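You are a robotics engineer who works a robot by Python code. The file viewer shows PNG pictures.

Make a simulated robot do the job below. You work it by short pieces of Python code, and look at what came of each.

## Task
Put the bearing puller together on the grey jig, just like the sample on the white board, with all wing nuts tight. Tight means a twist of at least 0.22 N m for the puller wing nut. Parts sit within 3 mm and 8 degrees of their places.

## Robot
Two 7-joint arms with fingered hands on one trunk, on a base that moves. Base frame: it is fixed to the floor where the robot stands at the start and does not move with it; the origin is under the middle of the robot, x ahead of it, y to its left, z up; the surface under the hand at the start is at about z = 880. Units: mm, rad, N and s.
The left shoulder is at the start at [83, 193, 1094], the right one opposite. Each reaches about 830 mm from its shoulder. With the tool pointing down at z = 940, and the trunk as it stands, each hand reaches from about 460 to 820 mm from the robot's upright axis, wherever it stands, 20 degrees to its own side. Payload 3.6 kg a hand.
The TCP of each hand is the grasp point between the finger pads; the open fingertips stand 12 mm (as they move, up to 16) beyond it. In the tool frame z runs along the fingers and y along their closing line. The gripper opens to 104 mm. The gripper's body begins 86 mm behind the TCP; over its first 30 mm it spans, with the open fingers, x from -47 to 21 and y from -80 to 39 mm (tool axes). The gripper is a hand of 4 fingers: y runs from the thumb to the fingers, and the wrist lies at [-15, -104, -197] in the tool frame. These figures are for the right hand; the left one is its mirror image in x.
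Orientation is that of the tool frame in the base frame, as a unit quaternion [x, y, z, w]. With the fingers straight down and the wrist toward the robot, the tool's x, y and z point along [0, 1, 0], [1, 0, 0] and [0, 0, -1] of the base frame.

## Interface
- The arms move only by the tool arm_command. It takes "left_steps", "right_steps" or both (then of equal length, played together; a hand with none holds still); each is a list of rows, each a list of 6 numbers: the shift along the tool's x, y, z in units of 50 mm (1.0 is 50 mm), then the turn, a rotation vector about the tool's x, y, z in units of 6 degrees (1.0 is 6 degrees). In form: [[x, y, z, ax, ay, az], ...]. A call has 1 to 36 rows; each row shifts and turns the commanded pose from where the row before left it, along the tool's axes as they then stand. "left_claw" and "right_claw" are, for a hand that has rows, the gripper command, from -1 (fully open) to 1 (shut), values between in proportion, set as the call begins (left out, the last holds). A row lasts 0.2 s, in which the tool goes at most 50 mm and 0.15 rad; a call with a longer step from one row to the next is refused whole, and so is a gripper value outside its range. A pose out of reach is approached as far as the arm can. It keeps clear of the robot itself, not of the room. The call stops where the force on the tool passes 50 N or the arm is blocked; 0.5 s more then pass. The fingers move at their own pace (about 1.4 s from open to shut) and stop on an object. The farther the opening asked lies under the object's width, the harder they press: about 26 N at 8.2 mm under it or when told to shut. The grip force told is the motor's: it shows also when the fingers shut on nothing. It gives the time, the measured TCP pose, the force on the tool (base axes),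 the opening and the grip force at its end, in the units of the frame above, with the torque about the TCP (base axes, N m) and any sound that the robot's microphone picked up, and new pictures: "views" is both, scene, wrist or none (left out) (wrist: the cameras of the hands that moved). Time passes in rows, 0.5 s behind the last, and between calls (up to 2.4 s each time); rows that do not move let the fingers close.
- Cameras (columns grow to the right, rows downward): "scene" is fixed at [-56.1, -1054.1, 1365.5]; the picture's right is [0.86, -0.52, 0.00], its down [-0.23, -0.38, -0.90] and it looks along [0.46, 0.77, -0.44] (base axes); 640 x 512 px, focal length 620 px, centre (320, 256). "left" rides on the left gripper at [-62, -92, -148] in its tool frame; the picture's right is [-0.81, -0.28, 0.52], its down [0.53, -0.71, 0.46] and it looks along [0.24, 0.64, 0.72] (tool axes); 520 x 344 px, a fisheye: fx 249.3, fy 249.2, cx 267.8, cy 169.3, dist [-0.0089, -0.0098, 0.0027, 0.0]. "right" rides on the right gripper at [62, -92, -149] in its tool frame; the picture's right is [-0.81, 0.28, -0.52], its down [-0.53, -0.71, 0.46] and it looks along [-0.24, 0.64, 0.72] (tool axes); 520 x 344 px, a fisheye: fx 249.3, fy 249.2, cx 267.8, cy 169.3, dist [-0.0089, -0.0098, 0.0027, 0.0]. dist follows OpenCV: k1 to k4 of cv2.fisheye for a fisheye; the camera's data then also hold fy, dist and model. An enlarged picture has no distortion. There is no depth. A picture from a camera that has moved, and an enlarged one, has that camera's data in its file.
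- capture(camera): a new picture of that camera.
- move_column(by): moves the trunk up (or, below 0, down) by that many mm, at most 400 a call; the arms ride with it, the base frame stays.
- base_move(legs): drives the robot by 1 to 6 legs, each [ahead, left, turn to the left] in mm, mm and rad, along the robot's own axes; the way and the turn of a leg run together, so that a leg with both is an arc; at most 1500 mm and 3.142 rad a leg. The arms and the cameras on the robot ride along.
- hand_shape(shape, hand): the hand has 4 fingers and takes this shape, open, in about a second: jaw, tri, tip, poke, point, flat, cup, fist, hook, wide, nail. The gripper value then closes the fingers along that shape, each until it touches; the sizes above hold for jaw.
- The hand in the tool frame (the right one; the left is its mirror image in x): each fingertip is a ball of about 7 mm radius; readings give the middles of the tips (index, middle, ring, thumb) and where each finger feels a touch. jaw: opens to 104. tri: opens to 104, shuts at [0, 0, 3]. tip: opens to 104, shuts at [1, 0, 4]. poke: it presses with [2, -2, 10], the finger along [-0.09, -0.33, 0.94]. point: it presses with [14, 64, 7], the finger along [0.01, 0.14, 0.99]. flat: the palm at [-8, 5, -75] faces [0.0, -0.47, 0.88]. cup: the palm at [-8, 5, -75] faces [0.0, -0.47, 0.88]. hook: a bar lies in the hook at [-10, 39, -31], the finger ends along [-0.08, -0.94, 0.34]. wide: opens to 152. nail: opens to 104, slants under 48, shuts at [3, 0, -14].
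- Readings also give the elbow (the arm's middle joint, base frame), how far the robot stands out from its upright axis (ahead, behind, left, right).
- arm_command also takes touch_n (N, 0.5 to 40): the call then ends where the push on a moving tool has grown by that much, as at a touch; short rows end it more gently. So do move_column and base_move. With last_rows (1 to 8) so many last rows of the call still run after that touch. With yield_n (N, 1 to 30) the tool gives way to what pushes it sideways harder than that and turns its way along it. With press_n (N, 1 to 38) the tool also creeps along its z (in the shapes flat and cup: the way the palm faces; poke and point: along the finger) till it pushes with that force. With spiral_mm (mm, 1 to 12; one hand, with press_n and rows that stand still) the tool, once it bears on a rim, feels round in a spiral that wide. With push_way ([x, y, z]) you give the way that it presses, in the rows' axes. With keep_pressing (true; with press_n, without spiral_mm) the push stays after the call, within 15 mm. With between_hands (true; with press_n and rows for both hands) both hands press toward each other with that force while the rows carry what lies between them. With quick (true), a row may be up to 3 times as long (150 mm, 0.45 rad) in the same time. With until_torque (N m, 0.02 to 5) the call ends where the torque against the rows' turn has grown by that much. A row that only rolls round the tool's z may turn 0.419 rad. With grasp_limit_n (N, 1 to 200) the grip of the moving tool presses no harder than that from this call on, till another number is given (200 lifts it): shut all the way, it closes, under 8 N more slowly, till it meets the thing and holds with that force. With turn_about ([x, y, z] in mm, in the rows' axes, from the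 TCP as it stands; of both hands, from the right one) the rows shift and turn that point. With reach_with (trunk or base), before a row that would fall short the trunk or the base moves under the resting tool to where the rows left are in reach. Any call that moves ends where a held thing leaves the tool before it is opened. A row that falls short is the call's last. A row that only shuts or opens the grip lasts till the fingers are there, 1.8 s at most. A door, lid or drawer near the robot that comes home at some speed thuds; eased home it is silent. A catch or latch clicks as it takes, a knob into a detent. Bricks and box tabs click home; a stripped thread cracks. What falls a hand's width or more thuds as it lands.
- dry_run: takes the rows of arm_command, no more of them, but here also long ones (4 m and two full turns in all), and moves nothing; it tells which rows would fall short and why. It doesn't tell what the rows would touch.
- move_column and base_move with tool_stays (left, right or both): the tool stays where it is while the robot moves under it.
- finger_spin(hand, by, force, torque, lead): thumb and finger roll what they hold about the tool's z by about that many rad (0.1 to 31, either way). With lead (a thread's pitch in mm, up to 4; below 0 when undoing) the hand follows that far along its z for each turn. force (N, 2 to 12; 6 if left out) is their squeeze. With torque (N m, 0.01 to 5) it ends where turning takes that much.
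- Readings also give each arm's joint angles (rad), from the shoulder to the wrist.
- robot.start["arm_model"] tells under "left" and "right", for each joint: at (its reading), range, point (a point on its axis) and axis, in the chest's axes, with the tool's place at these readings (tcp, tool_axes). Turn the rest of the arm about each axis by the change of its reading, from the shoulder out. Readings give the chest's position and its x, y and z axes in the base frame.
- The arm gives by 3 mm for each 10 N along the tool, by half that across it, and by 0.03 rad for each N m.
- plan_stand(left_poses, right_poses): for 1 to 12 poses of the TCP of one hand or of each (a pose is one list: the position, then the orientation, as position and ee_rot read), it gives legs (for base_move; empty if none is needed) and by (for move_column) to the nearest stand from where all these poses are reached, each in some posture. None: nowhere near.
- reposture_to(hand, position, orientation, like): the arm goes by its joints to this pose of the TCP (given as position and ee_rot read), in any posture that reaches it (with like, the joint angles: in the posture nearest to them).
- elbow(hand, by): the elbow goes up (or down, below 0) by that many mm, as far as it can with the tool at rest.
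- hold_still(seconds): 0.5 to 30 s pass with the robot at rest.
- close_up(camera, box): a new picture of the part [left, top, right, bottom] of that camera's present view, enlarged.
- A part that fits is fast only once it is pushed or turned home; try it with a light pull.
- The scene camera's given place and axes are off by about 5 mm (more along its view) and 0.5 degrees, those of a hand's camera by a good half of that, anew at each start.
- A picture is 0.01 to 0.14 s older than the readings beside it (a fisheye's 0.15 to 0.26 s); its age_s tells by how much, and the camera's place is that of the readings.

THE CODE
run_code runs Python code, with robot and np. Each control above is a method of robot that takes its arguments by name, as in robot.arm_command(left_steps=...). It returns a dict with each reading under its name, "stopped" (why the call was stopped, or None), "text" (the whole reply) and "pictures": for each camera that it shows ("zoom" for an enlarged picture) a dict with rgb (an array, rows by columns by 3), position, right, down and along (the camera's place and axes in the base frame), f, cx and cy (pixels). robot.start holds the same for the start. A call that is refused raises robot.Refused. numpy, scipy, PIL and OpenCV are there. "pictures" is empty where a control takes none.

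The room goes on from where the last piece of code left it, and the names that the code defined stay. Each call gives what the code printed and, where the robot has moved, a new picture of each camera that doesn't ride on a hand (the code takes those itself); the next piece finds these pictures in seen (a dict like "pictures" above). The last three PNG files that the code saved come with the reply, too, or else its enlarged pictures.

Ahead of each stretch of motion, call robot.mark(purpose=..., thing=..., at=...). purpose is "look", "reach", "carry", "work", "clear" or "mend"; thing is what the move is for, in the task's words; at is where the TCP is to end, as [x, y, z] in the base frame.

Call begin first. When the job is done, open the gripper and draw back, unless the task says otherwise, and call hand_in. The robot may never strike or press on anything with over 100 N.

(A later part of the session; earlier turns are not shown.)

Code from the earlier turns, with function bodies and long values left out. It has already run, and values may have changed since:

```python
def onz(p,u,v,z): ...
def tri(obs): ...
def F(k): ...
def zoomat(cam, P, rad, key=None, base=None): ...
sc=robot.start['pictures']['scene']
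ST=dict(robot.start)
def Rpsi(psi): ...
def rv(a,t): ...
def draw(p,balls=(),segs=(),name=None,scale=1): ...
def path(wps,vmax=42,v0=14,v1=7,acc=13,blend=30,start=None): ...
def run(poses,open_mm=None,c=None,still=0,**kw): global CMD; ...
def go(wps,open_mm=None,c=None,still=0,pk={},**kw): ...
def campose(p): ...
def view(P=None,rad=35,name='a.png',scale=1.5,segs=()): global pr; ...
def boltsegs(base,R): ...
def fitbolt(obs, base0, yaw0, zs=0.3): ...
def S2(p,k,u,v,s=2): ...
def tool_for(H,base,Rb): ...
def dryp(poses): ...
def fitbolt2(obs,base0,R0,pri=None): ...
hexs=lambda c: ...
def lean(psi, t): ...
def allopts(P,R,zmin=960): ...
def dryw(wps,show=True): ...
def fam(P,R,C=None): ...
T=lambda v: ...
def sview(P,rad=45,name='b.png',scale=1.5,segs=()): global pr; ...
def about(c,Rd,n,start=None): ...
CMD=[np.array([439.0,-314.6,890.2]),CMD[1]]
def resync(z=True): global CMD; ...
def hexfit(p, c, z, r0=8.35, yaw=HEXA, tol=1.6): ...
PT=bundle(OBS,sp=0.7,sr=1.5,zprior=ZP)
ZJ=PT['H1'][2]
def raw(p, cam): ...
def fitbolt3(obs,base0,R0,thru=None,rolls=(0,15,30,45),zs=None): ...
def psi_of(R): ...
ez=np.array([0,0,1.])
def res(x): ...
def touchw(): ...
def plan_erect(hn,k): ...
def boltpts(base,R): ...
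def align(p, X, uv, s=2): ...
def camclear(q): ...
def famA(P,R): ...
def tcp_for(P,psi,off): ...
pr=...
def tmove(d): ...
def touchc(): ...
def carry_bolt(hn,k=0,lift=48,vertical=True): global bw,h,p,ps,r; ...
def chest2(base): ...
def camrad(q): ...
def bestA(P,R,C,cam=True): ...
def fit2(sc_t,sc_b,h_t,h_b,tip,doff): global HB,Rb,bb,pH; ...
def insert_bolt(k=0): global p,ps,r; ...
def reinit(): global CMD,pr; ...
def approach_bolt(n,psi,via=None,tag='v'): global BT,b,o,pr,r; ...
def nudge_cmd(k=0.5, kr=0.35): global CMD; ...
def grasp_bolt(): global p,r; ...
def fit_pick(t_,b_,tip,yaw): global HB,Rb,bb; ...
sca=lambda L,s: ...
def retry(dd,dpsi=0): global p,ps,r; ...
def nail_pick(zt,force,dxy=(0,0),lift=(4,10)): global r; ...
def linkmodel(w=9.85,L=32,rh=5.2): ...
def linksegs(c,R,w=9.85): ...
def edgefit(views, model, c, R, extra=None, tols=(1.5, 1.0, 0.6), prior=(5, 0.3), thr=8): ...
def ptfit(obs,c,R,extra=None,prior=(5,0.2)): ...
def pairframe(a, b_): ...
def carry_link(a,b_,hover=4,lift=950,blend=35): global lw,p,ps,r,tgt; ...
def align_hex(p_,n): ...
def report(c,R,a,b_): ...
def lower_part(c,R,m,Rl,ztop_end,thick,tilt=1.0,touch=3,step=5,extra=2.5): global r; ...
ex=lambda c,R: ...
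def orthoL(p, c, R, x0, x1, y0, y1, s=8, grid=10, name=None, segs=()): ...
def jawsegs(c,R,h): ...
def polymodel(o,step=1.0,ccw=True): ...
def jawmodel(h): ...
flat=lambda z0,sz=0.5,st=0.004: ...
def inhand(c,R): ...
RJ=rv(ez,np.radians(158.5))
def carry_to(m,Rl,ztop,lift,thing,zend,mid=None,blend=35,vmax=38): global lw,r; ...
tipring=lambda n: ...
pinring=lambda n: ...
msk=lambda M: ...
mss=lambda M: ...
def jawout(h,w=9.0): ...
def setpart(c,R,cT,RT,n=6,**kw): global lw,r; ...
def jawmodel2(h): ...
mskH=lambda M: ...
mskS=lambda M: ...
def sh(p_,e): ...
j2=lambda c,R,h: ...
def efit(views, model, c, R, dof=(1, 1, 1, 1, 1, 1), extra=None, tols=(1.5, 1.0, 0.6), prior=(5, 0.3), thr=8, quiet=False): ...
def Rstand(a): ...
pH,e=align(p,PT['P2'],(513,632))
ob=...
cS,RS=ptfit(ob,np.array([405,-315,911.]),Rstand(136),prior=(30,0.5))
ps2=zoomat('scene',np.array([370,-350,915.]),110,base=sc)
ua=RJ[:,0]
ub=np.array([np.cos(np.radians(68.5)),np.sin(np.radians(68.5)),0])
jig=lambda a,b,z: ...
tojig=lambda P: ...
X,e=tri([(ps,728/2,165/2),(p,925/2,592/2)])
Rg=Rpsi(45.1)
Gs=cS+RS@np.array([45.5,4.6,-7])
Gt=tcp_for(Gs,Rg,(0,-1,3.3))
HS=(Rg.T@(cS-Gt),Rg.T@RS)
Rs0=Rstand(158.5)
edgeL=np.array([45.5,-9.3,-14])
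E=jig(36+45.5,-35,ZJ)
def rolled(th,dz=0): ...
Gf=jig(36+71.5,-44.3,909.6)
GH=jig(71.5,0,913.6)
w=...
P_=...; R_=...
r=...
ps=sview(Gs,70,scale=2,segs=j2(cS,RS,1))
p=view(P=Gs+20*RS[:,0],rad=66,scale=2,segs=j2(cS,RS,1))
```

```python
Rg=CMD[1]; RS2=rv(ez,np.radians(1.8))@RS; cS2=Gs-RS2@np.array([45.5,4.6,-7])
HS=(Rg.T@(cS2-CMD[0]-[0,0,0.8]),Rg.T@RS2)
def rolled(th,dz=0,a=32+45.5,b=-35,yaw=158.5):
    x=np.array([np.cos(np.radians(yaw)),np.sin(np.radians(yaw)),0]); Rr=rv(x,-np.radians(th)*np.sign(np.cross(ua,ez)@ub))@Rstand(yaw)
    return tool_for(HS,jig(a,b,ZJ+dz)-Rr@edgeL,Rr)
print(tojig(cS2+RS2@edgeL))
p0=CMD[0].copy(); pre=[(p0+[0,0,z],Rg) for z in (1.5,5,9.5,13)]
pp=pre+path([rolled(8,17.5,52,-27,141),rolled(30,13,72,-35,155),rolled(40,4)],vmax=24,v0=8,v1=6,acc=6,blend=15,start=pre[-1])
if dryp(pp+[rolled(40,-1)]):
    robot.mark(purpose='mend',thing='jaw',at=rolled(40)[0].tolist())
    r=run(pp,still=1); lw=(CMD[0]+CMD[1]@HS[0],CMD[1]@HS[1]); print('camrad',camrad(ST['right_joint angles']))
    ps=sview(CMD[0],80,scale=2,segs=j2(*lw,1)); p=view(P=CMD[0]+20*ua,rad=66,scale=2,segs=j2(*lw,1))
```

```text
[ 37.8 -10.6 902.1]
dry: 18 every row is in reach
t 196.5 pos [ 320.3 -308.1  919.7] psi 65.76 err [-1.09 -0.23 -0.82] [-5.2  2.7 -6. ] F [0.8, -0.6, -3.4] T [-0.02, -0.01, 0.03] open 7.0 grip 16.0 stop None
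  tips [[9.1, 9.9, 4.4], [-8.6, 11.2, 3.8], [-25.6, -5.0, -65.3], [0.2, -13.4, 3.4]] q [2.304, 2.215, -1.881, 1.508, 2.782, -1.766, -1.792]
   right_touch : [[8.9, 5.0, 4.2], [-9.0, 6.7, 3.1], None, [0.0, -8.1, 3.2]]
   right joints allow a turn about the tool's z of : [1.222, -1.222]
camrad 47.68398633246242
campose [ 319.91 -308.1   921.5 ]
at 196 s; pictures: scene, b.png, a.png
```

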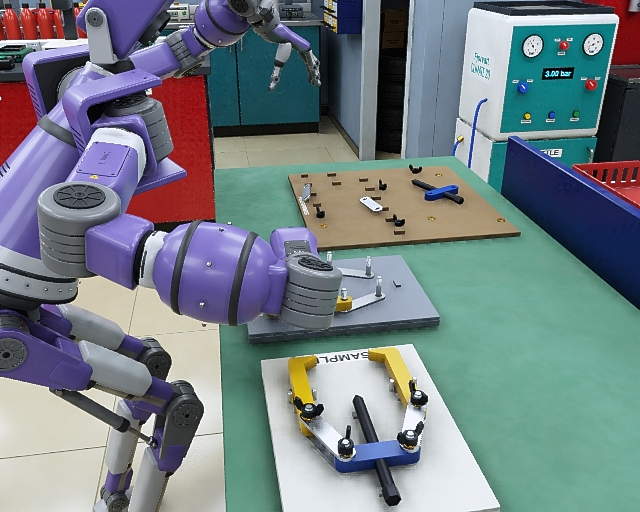

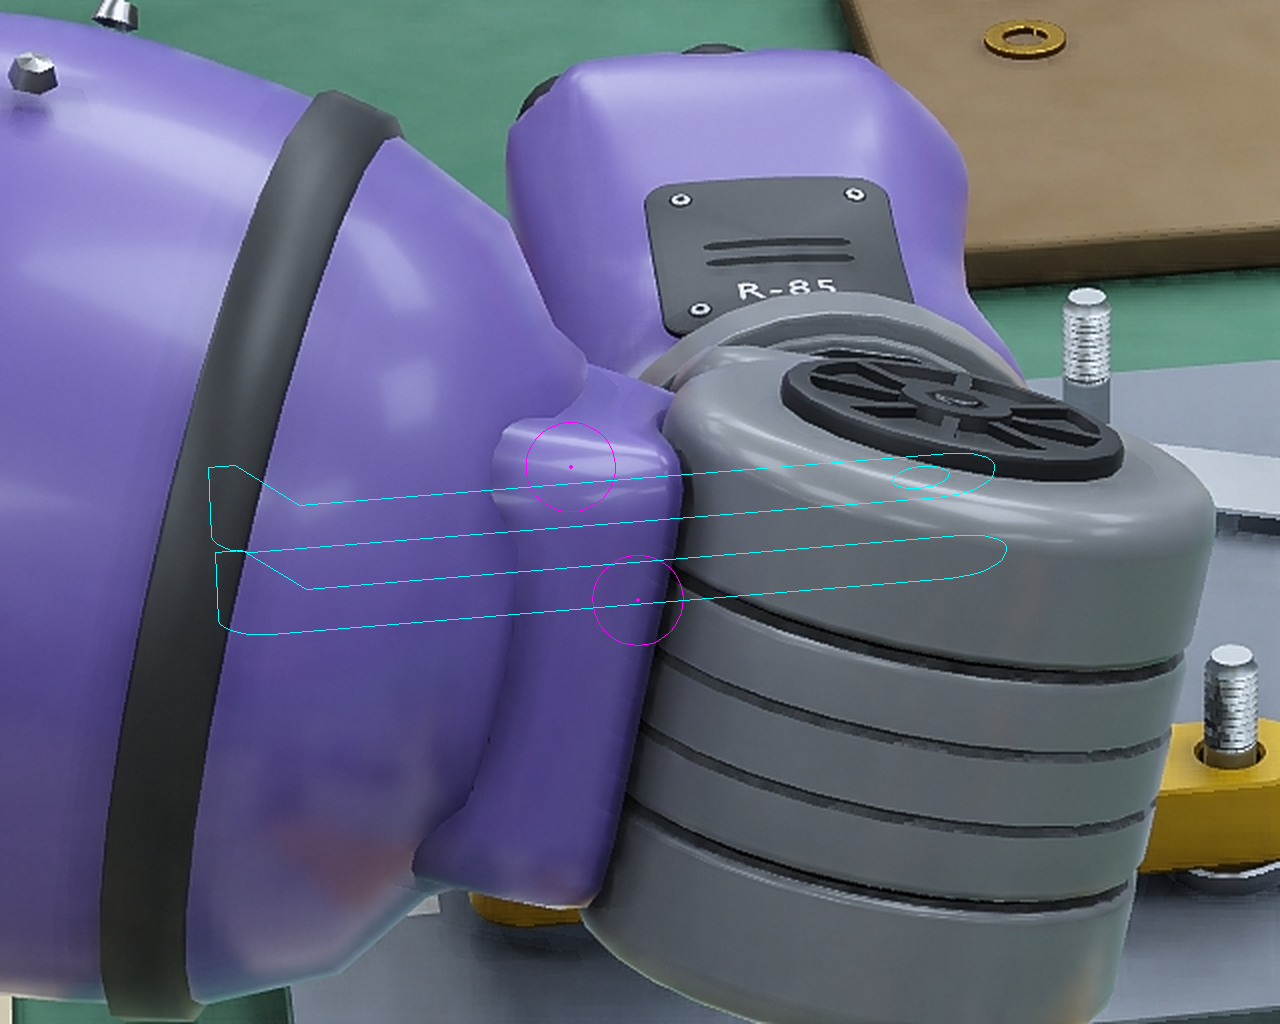

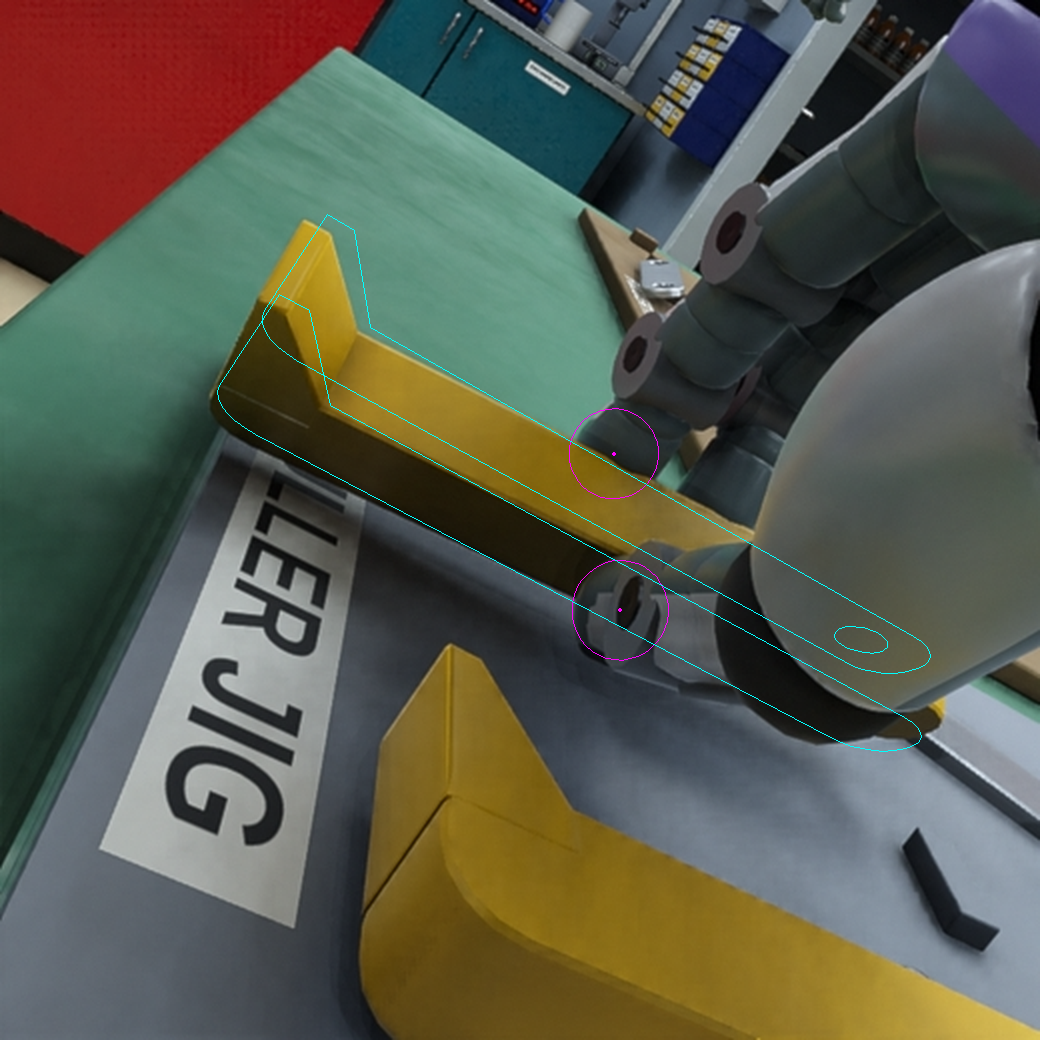

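```python
p0=CMD[0].copy(); R0=CMD[1]
r=run([(p0-[0,0,z],R0) for z in (1.5,3,4,5,6)],touch_n=3)
if r['stopped']: resync()
p0=CMD[0].copy(); Gf=jig(32+71.5,-44.3,909.6)
pre=[(p0+[0,0,2.5],R0),(p0+[0,0,5.5]-2*ub,R0),(p0+[0,0,8]-6*ub,R0)]
pp=pre+path([(p0+[0,0,24]-12*ub,R0),(Gf+[0,0,30],68.5)],vmax=36,v0=7,v1=10,blend=12,start=pre[-1])
if dryp(pp):
    robot.mark(purpose='mend',thing='jaw',at=(Gf+[0,0,30]).tolist())
    r=run(pp,open_mm=28,still=1); print('camrad',camrad(ST['right_joint angles']))
    lw=(jig(32,-44.3,ZJ+14),RJ)
    ps=sview(jig(70,-44,915),80,scale=2,segs=jawsegs(*lw,1)); p=view(P=jig(100,-44,910),rad=66,scale=2,segs=jawsegs(*lw,1))
```

```text
t 198.0 pos [ 320.9 -308.8  916.2] psi 65.79 err [-0.49 -0.93  1.68] [-1.9  0.1 -6.4] F [0.2, -0.3, -3.2] T [-0.04, -0.04, 0.01] open 7.2 grip 15.8 stop stopped in row 5 (right hand): the force on the tool changed by as much as was asked; the commanded pose now lies on the row's line, as far along as the tool got
  tips [[10.1, 10.0, 4.3], [-7.6, 10.7, 3.4], [-25.0, -4.2, -66.2], [0.7, -13.2, 2.9]] q [2.311, 2.211, -1.899, 1.501, 2.784, -1.768, -1.803]
   right_touch : [[10.0, 5.7, 3.7], [-8.5, 7.1, 3.6], None, [0.3, -8.3, 3.1]]
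   right joints allow a turn about the tool's z of : [1.222, -1.222]
   stopped in row 5 (right hand) : the force on the tool changed by as much as was asked; the commanded pose now lies on the row's line, as far along as the tool got
dry: 12 every row is in reach
t 200.8 pos [ 296.4 -301.6  939.4] psi 68.32 err [ 0.64  0.28 -0.2 ] [-3.9  0.7 -3.1] F [-1.2, 0.3, -0.6] T [-0.01, 0.0, 0.02] open 29.1 grip 0.0 stop None
  tips [[9.2, 20.9, 4.2], [-8.3, 21.6, 3.0], [-25.1, -6.7, -56.2], [0.2, -21.7, 3.7]] q [2.03, 2.367, -1.41, 1.998, 2.32, -1.567, -1.503]
   right joints allow a turn about the tool's z of : [0.524, -2.094]
camrad 48.245912744941265
campose [ 295.5  -302.37  939.21]
at 201 s; pictures: scene, b.png, a.png
```

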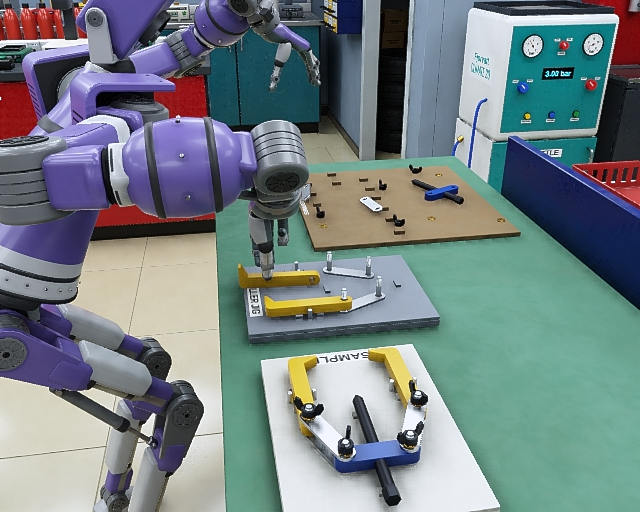

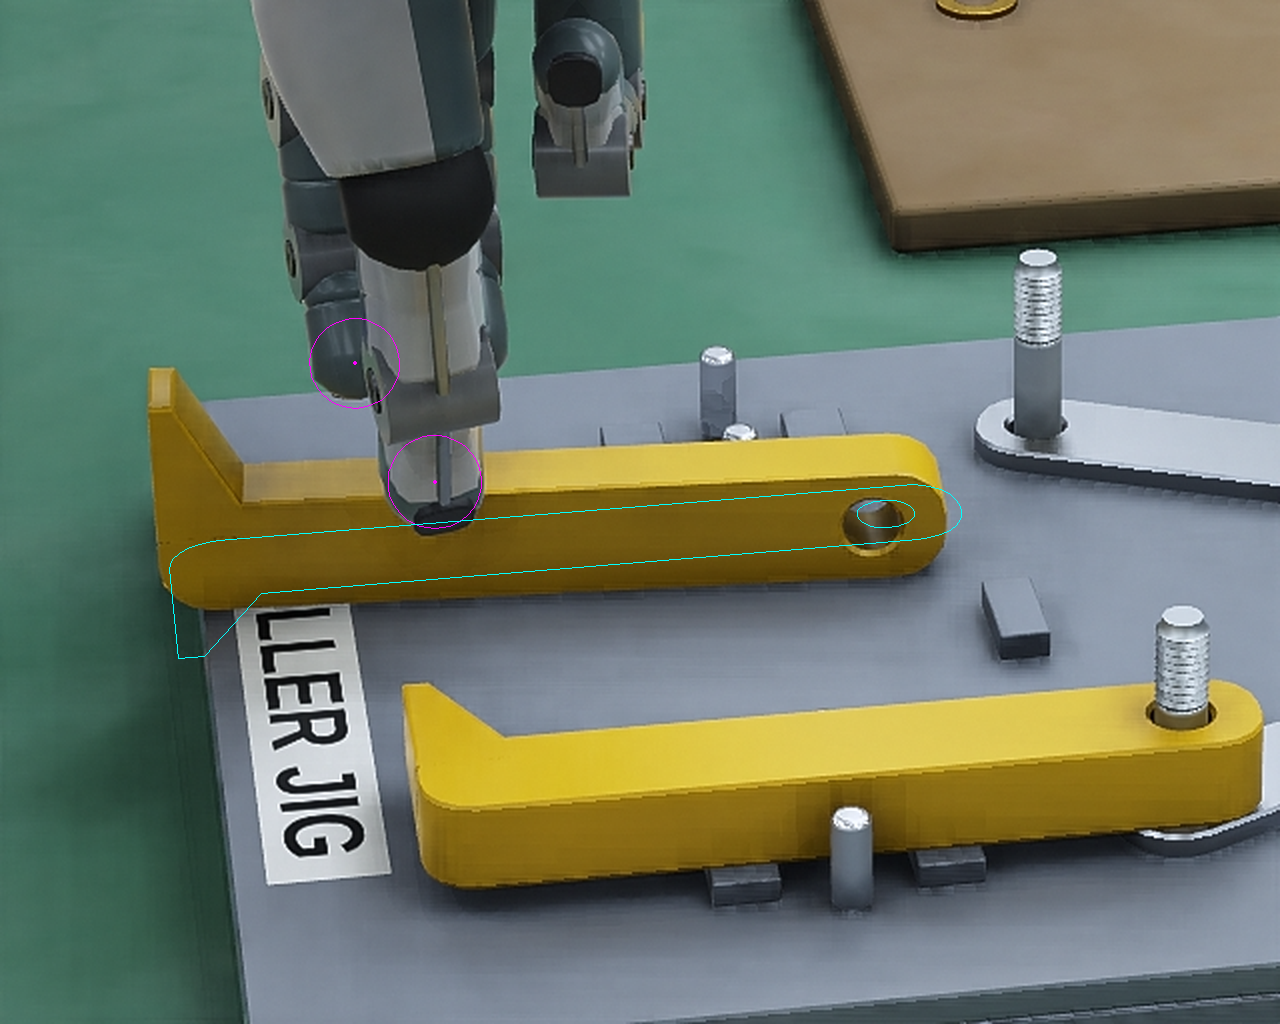

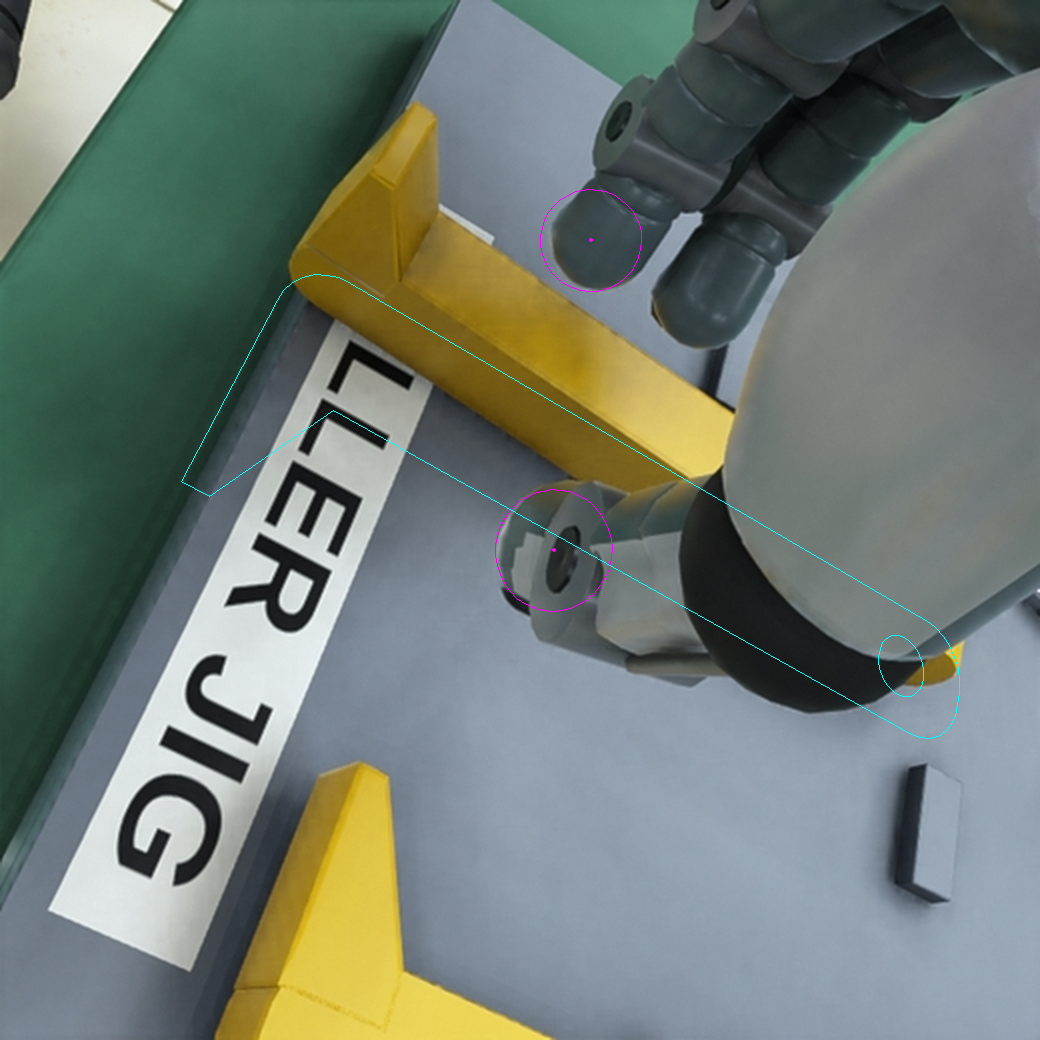

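```python
ob=[S2(ps,(0,0,-14),872,527),S2(ps,(98.3,9.3,-14),243,502),S2(ps,(98.3,9.3,0),243,463),S2(ps,(111.9,27.2,-14),150,407),S2(ps,(111.9,27.2,0),149,368)]
ob+=[S2(p,(98.3,9.3,-14),403,281),S2(p,(98.3,9.3,0),440,205),S2(p,(111.9,27.2,-14),372,173),S2(p,(111.9,27.2,0),414,102)]
cS,RS=ptfit(ob,jig(32,-20,907),Rstand(158),prior=(30,0.5),extra=lambda c,R:[(c[2]-ZJ-9.3)/0.3,R[2,0]/0.002,R[2,2]/0.002]); yw=np.degrees(np.arctan2(RS[1,0],RS[0,0])); print(tojig(cS),yw,tojig(cS+RS@np.array([55.5,9.3,-14])))
Rg=Rpsi(yw-90); top=cS+RS@np.array([54,9.3,-14+4.5]); Pt=tcp_for(top,Rg,(0,21.2,10.5)); print(Pt,tojig(Pt))
robot.mark(purpose='mend',thing='jaw',at=(Pt-24*Rg[:,1]).tolist())
pp=path([(Pt+[0,0,4],Rg)],vmax=12,v0=8,v1=4)+[(Pt+[0,0,z],Rg) for z in (2,0.5,-1,-2.5)]
r=run(pp,touch_n=2.5)
if r['stopped']: resync()
ps=sview(jig(80,-44,915),70,scale=2,segs=j2(cS,RS,1))
```

```text
[ 32.2 -25.5 907.3] 155.37126931838446 [ 88.3 -36.5 916.8]
[ 307.15 -315.95  927.26] [ 87.7 -53.2 927.3]
t 203.1 pos [ 306.3 -314.6  929.2] psi 65.18 err [-0.85  1.35  4.44] [ 2.8  3.5 -3.4] F [-0.6, 0.6, -0.2] T [0.0, -0.02, -0.02] open 29.1 grip 0.0 stop stopped in row 7 (right hand): the force on the tool changed by as much as was asked; the commanded pose now lies on the row's line, as far along as the tool got
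  tips [[7.6, 20.7, 4.3], [-8.3, 21.6, 3.0], [-25.1, -6.7, -56.2], [0.2, -21.7, 3.7]] q [2.028, 2.332, -1.45, 1.944, 2.304, -1.524, -1.497]
   right_touch : [[11.9, 21.0, 11.9], None, None, None]
   right joints allow a turn about the tool's z of : [0.698, -2.094]
   stopped in row 7 (right hand) : the force on the tool changed by as much as was asked; the commanded pose now lies on the row's line, as far along as the tool got
campose [ 305.48 -315.81  927.82]
at 203 s; pictures: scene, b.png
```

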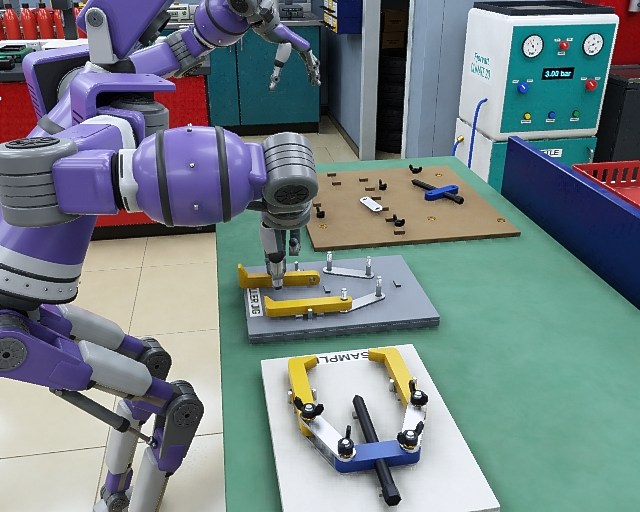

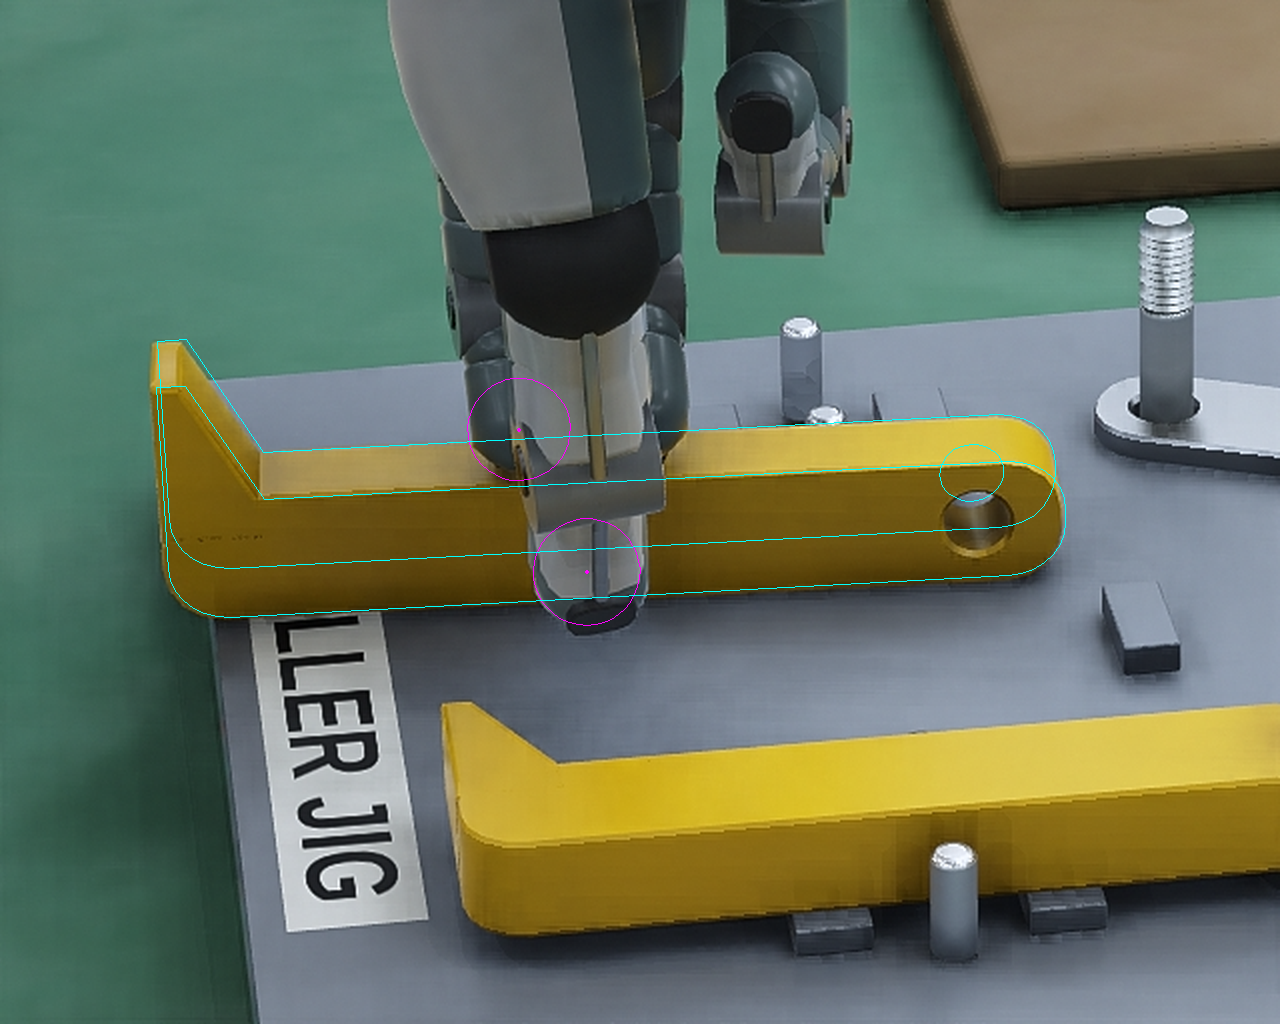

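```python
p0=CMD[0].copy(); R0=CMD[1]; y_=R0[:,1]
pp=[(p0-s_*y_-[0,0,z],R0) for s_,z in ((0,2),(2,2.3),(5,2),(9,2),(13,2.5),(17,3),(20,3),(22,2.5),(21,-2))]
r=run(pp,still=1)
lw=(jig(32,-48.5,ZJ+14),rv(ez,np.radians(155.4)))
ps=sview(jig(70,-44,915),80,scale=2,segs=jawsegs(*lw,1)); p=view(P=jig(100,-44,910),rad=66,scale=2,segs=jawsegs(*lw,1))
```

```text
t 205.2 pos [ 297.5 -334.7  931.3] psi 65.18 err [-0.9   0.34  0.1 ] [ 2.8  3.5 -3.4] F [-0.2, 0.9, -0.5] T [-0.03, -0.02, 0.01] open 29.5 grip 0.0 stop None
  tips [[9.2, 20.6, 4.0], [-8.3, 21.6, 3.0], [-25.1, -6.7, -56.2], [0.2, -21.7, 3.7]] q [2.023, 2.33, -1.445, 1.868, 2.307, -1.574, -1.552]
   right joints allow a turn about the tool's z of : [0.698, -1.92]
campose [ 296.14 -336.02  930.75]
at 205 s; pictures: scene, b.png, a.png
```

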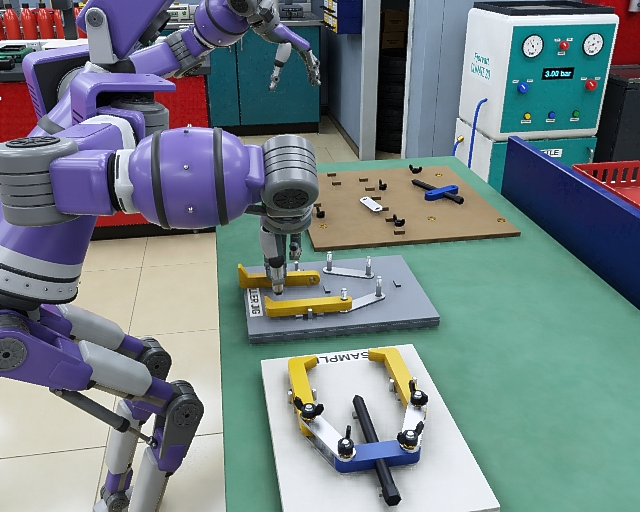

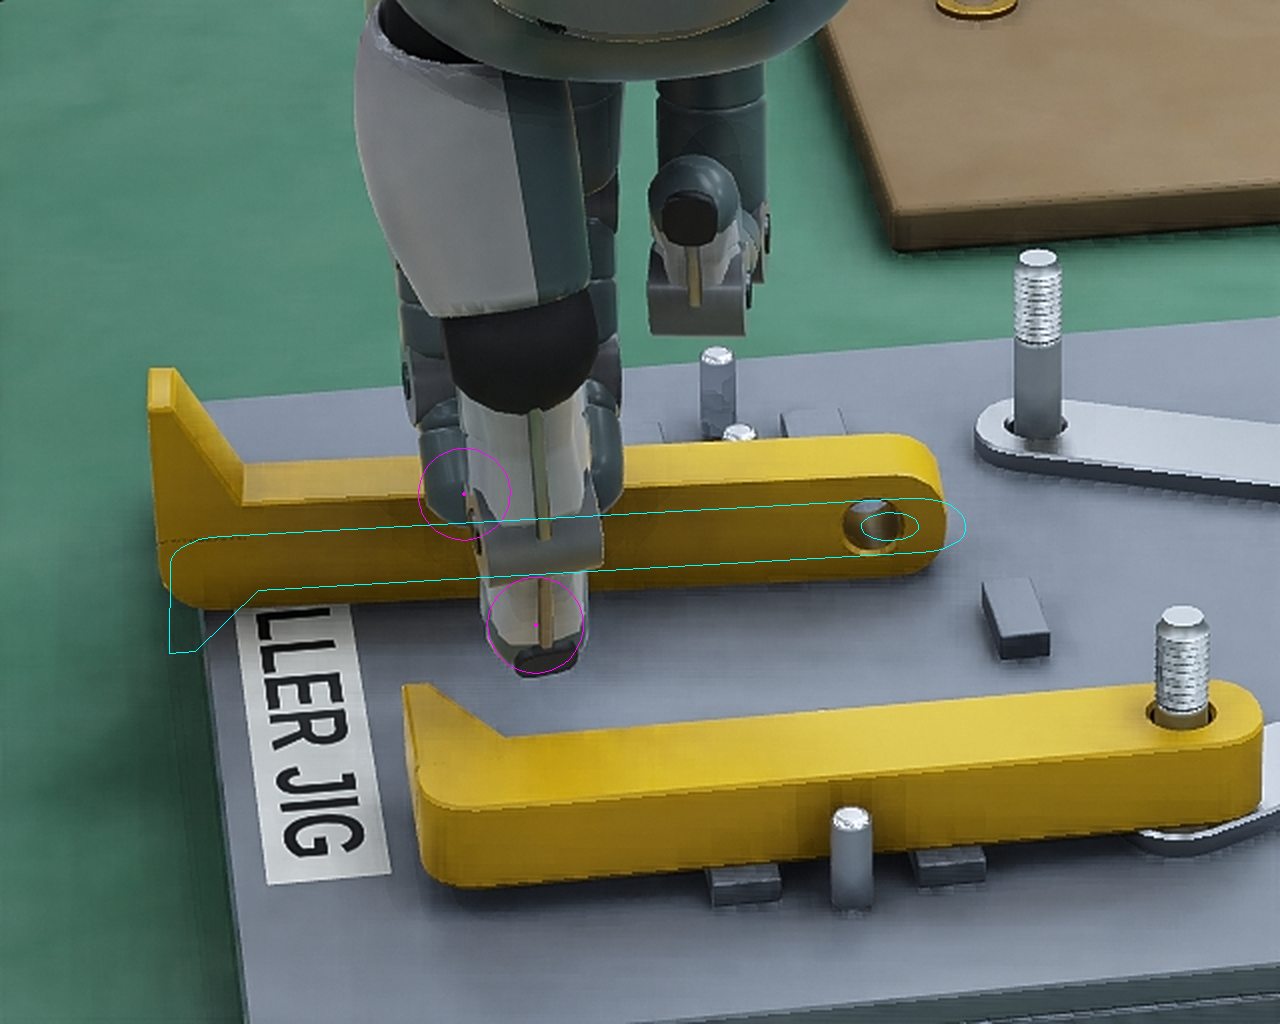

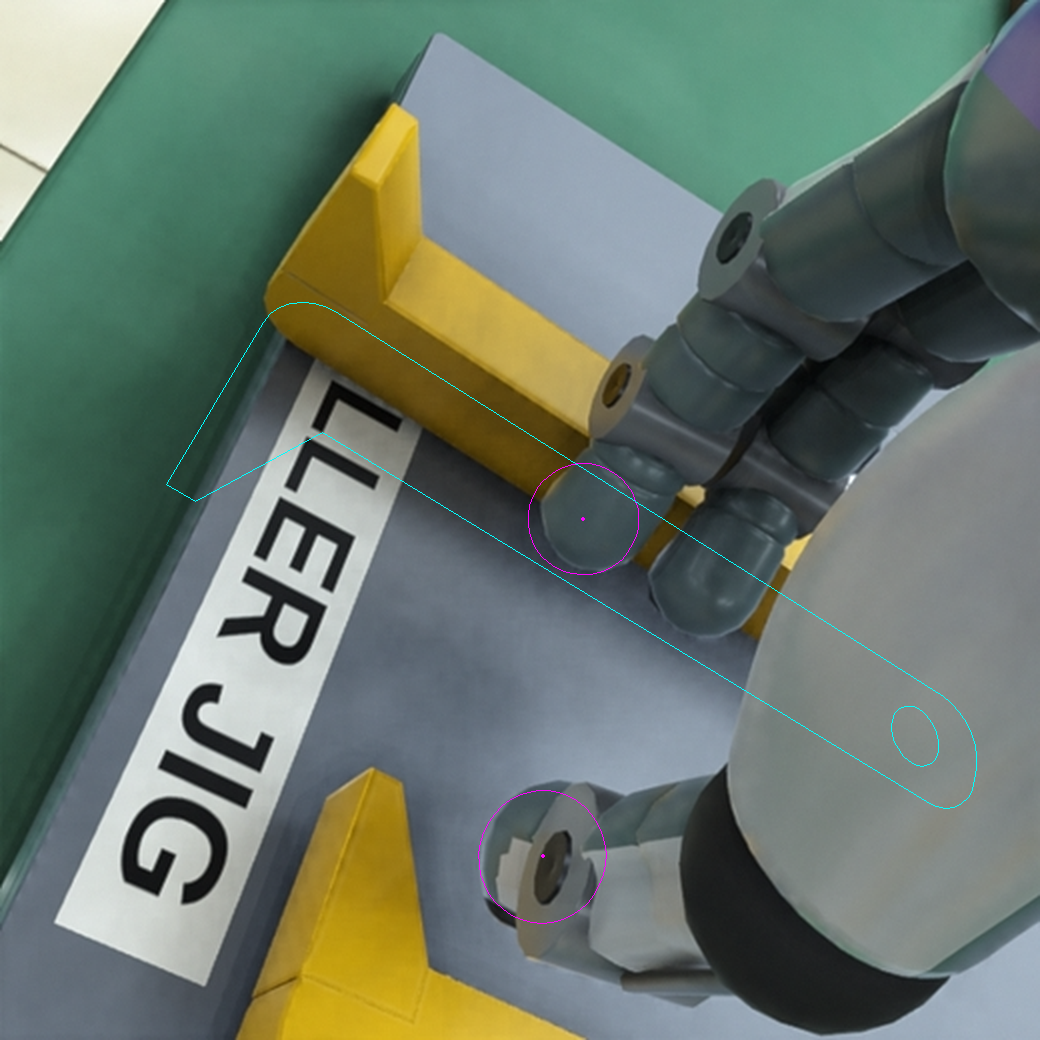

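```python
cS[2]=ZJ+9.3
Rg=Rpsi(yw-90); Gs=cS+RS@np.array([55,4.3,-7]); Gt=tcp_for(Gs,Rg,(0,-1,3.3))+np.array([0.8,-0.3,0])
pp=path([(np.array([Gt[0],Gt[1],931.5]),Rg),(Gt,Rg)],vmax=14,v0=7,v1=3,blend=6)
Ed=cS+RS@np.array([55,-9.3,-14]); ax=RS[:,0]*(-np.sign(np.cross(ua,ez)@ub))
roll=about(Ed+[0,0,0.0],rv(ax,np.radians(39)),6,start=(Gt,Rg))
roll=[(P_+[0,0,0.7],R_) for P_,R_ in roll]; print(tojig(roll[-1][0]),roll[-1][1][:,2])
nb=np.cross(RS[:,0],ez); nb*=np.sign(nb@ub)
out=[(roll[-1][0]-s_*nb+[0,0,z],roll[-1][1]) for s_,z in ((2,2.5),(6,3.2),(11,3.2),(16,3.5),(20,5),(22,10))]
if dryp(pp+roll+out):
    robot.mark(purpose='mend',thing='jaw',at=roll[-1][0].tolist())
    r=run(pp); r=run([],c=1,still=1,grasp_limit_n=12)
    r=run(roll); r=run(out,open_mm=20,still=1)
    lw=(jig(32,-48.5,ZJ+14),rv(ez,np.radians(155.4)))
    p=view(P=jig(100,-44,910),rad=66,scale=2,segs=jawsegs(*lw,1))
```

```text
[ 87.2 -40.9 916.7] [ 0.26  0.57 -0.78]
dry: 18 every row is in reach
t 206.8 pos [ 316.5 -292.5  915.6] psi 65.18 err [-0.82  0.87  0.89] [ 2.8  3.5 -3.4] F [0.3, 0.0, 0.3] T [0.01, 0.01, 0.01] open 29.5 grip 0.0 stop None
  tips [[9.2, 20.6, 4.0], [-8.3, 21.6, 3.0], [-25.1, -6.7, -56.2], [0.2, -21.7, 3.7]] q [2.021, 2.334, -1.487, 2.035, 2.286, -1.435, -1.457]
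   right joints allow a turn about the tool's z of : [0.698, -2.269]
t 208.1 pos [ 316.7 -292.1  915.7] psi 65.18 err [-0.62  1.27  0.99] [ 2.8  3.5 -3.4] F [1.7, 0.3, 0.5] T [-0.01, 0.0, 0.03] open 11.3 grip 12.4 stop None
  tips [[7.9, 11.2, 3.9], [-9.7, 12.1, 3.6], [-25.1, -6.7, -56.2], [0.0, -15.0, 3.2]] q [2.021, 2.334, -1.487, 2.035, 2.286, -1.435, -1.456]
   left_mean force : [-0.02, 0.16, -0.25]
   right_mean force : [0.33, 0.18, 0.45]
   right_touch : [[9.2, 5.2, 3.7], [-8.8, 4.7, 4.3], None, [0.0, -8.7, 3.6]]
   right joints allow a turn about the tool's z of : [0.698, -2.269]
t 209.7 pos [ 312.8 -305.2  917.8] psi 65.08 err [ 0.66 -0.52  1.08] [-4.6 -1.3 -4.5] F [-0.5, -1.5, 1.3] T [0.01, 0.0, -0.01] open 7.9 grip 11.6 stop None
  tips [[10.0, 9.6, 4.3], [-8.5, 11.1, 3.6], [-25.2, -4.5, -66.3], [-0.2, -14.4, 3.4]] q [2.292, 2.272, -1.868, 1.559, 2.763, -1.731, -1.808]
   right_touch : [[9.1, 4.1, 4.2], [-9.1, 6.0, 3.7], None, [1.4, -10.2, 4.7]]
   right joints allow a turn about the tool's z of : [1.047, -1.222]
t 211.5 pos [ 302.  -325.3  926.5] psi 65.21 err [-0.98 -0.63 -0.22] [-6.8  0.4 -1.8] F [-0.1, -0.6, 0.1] T [0.01, -0.03, -0.03] open 20.5 grip 0.0 stop None
  tips [[9.1, 17.0, 3.9], [-9.1, 17.2, 3.9], [-24.7, -6.9, -57.2], [0.3, -17.8, 2.2]] q [2.281, 2.25, -1.833, 1.466, 2.768, -1.81, -1.81]
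   right joints allow a turn about the tool's z of : [1.047, -1.047]
at 212 s; pictures: scene, a.png
```

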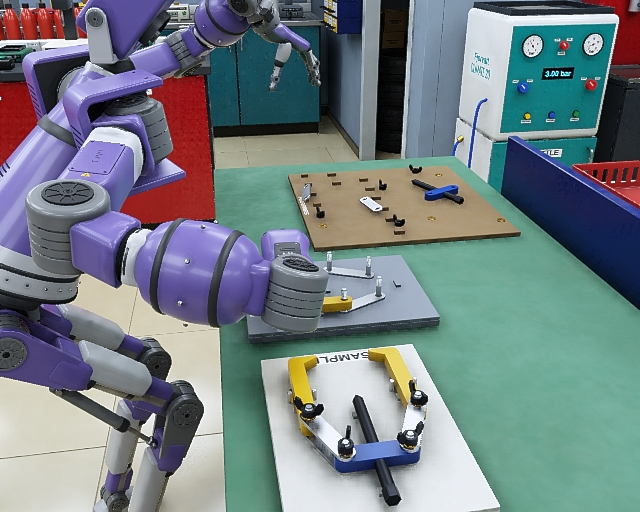

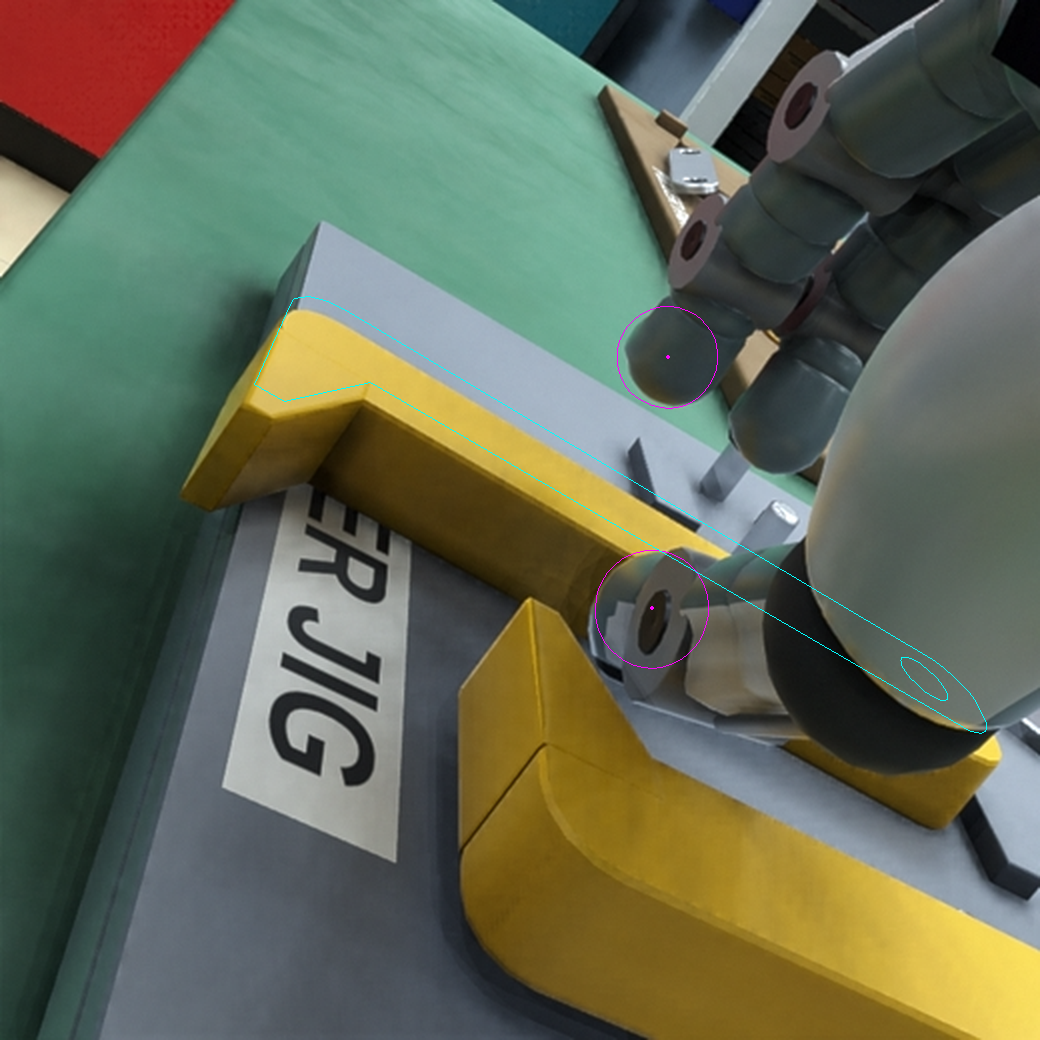

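```python
Gf=jig(32+71.5,-49,909.6)
robot.mark(purpose='mend',thing='jaw',at=Gf.tolist())
p0=CMD[0].copy()
r=go([(p0+[0,0,8],CMD[1]),(Gf+[0,0,24],65.4)],open_mm=31,still=1,pk=dict(vmax=38,v0=10,v1=10,blend=8))
lw=(jig(32,-52.5,ZJ+14),rv(ez,np.radians(155.4)))
ps=sview(jig(80,-50,915),75,scale=2,segs=jawsegs(*lw,1)); p=view(P=jig(112,-50,910),rad=56,scale=2,segs=jawsegs(*lw,1))
```

```text
t 213.7 pos [ 292.  -306.6  933.5] psi 65.18 err [-2.03 -0.34 -0.1 ] [-1.1  4.3 -3.9] F [0.2, 0.9, 0.2] T [0.04, -0.01, -0.04] open 29.7 grip 0.1 stop None
  tips [[8.8, 21.3, 3.4], [-8.7, 22.9, 4.1], [-25.2, -6.3, -54.4], [-0.3, -23.0, 3.4]] q [1.997, 2.389, -1.433, 1.995, 2.325, -1.517, -1.51]
   right joints allow a turn about the tool's z of : [0.524, -2.094]
campose [ 290.51 -306.39  932.6 ]
at 214 s; pictures: scene, b.png, a.png
```

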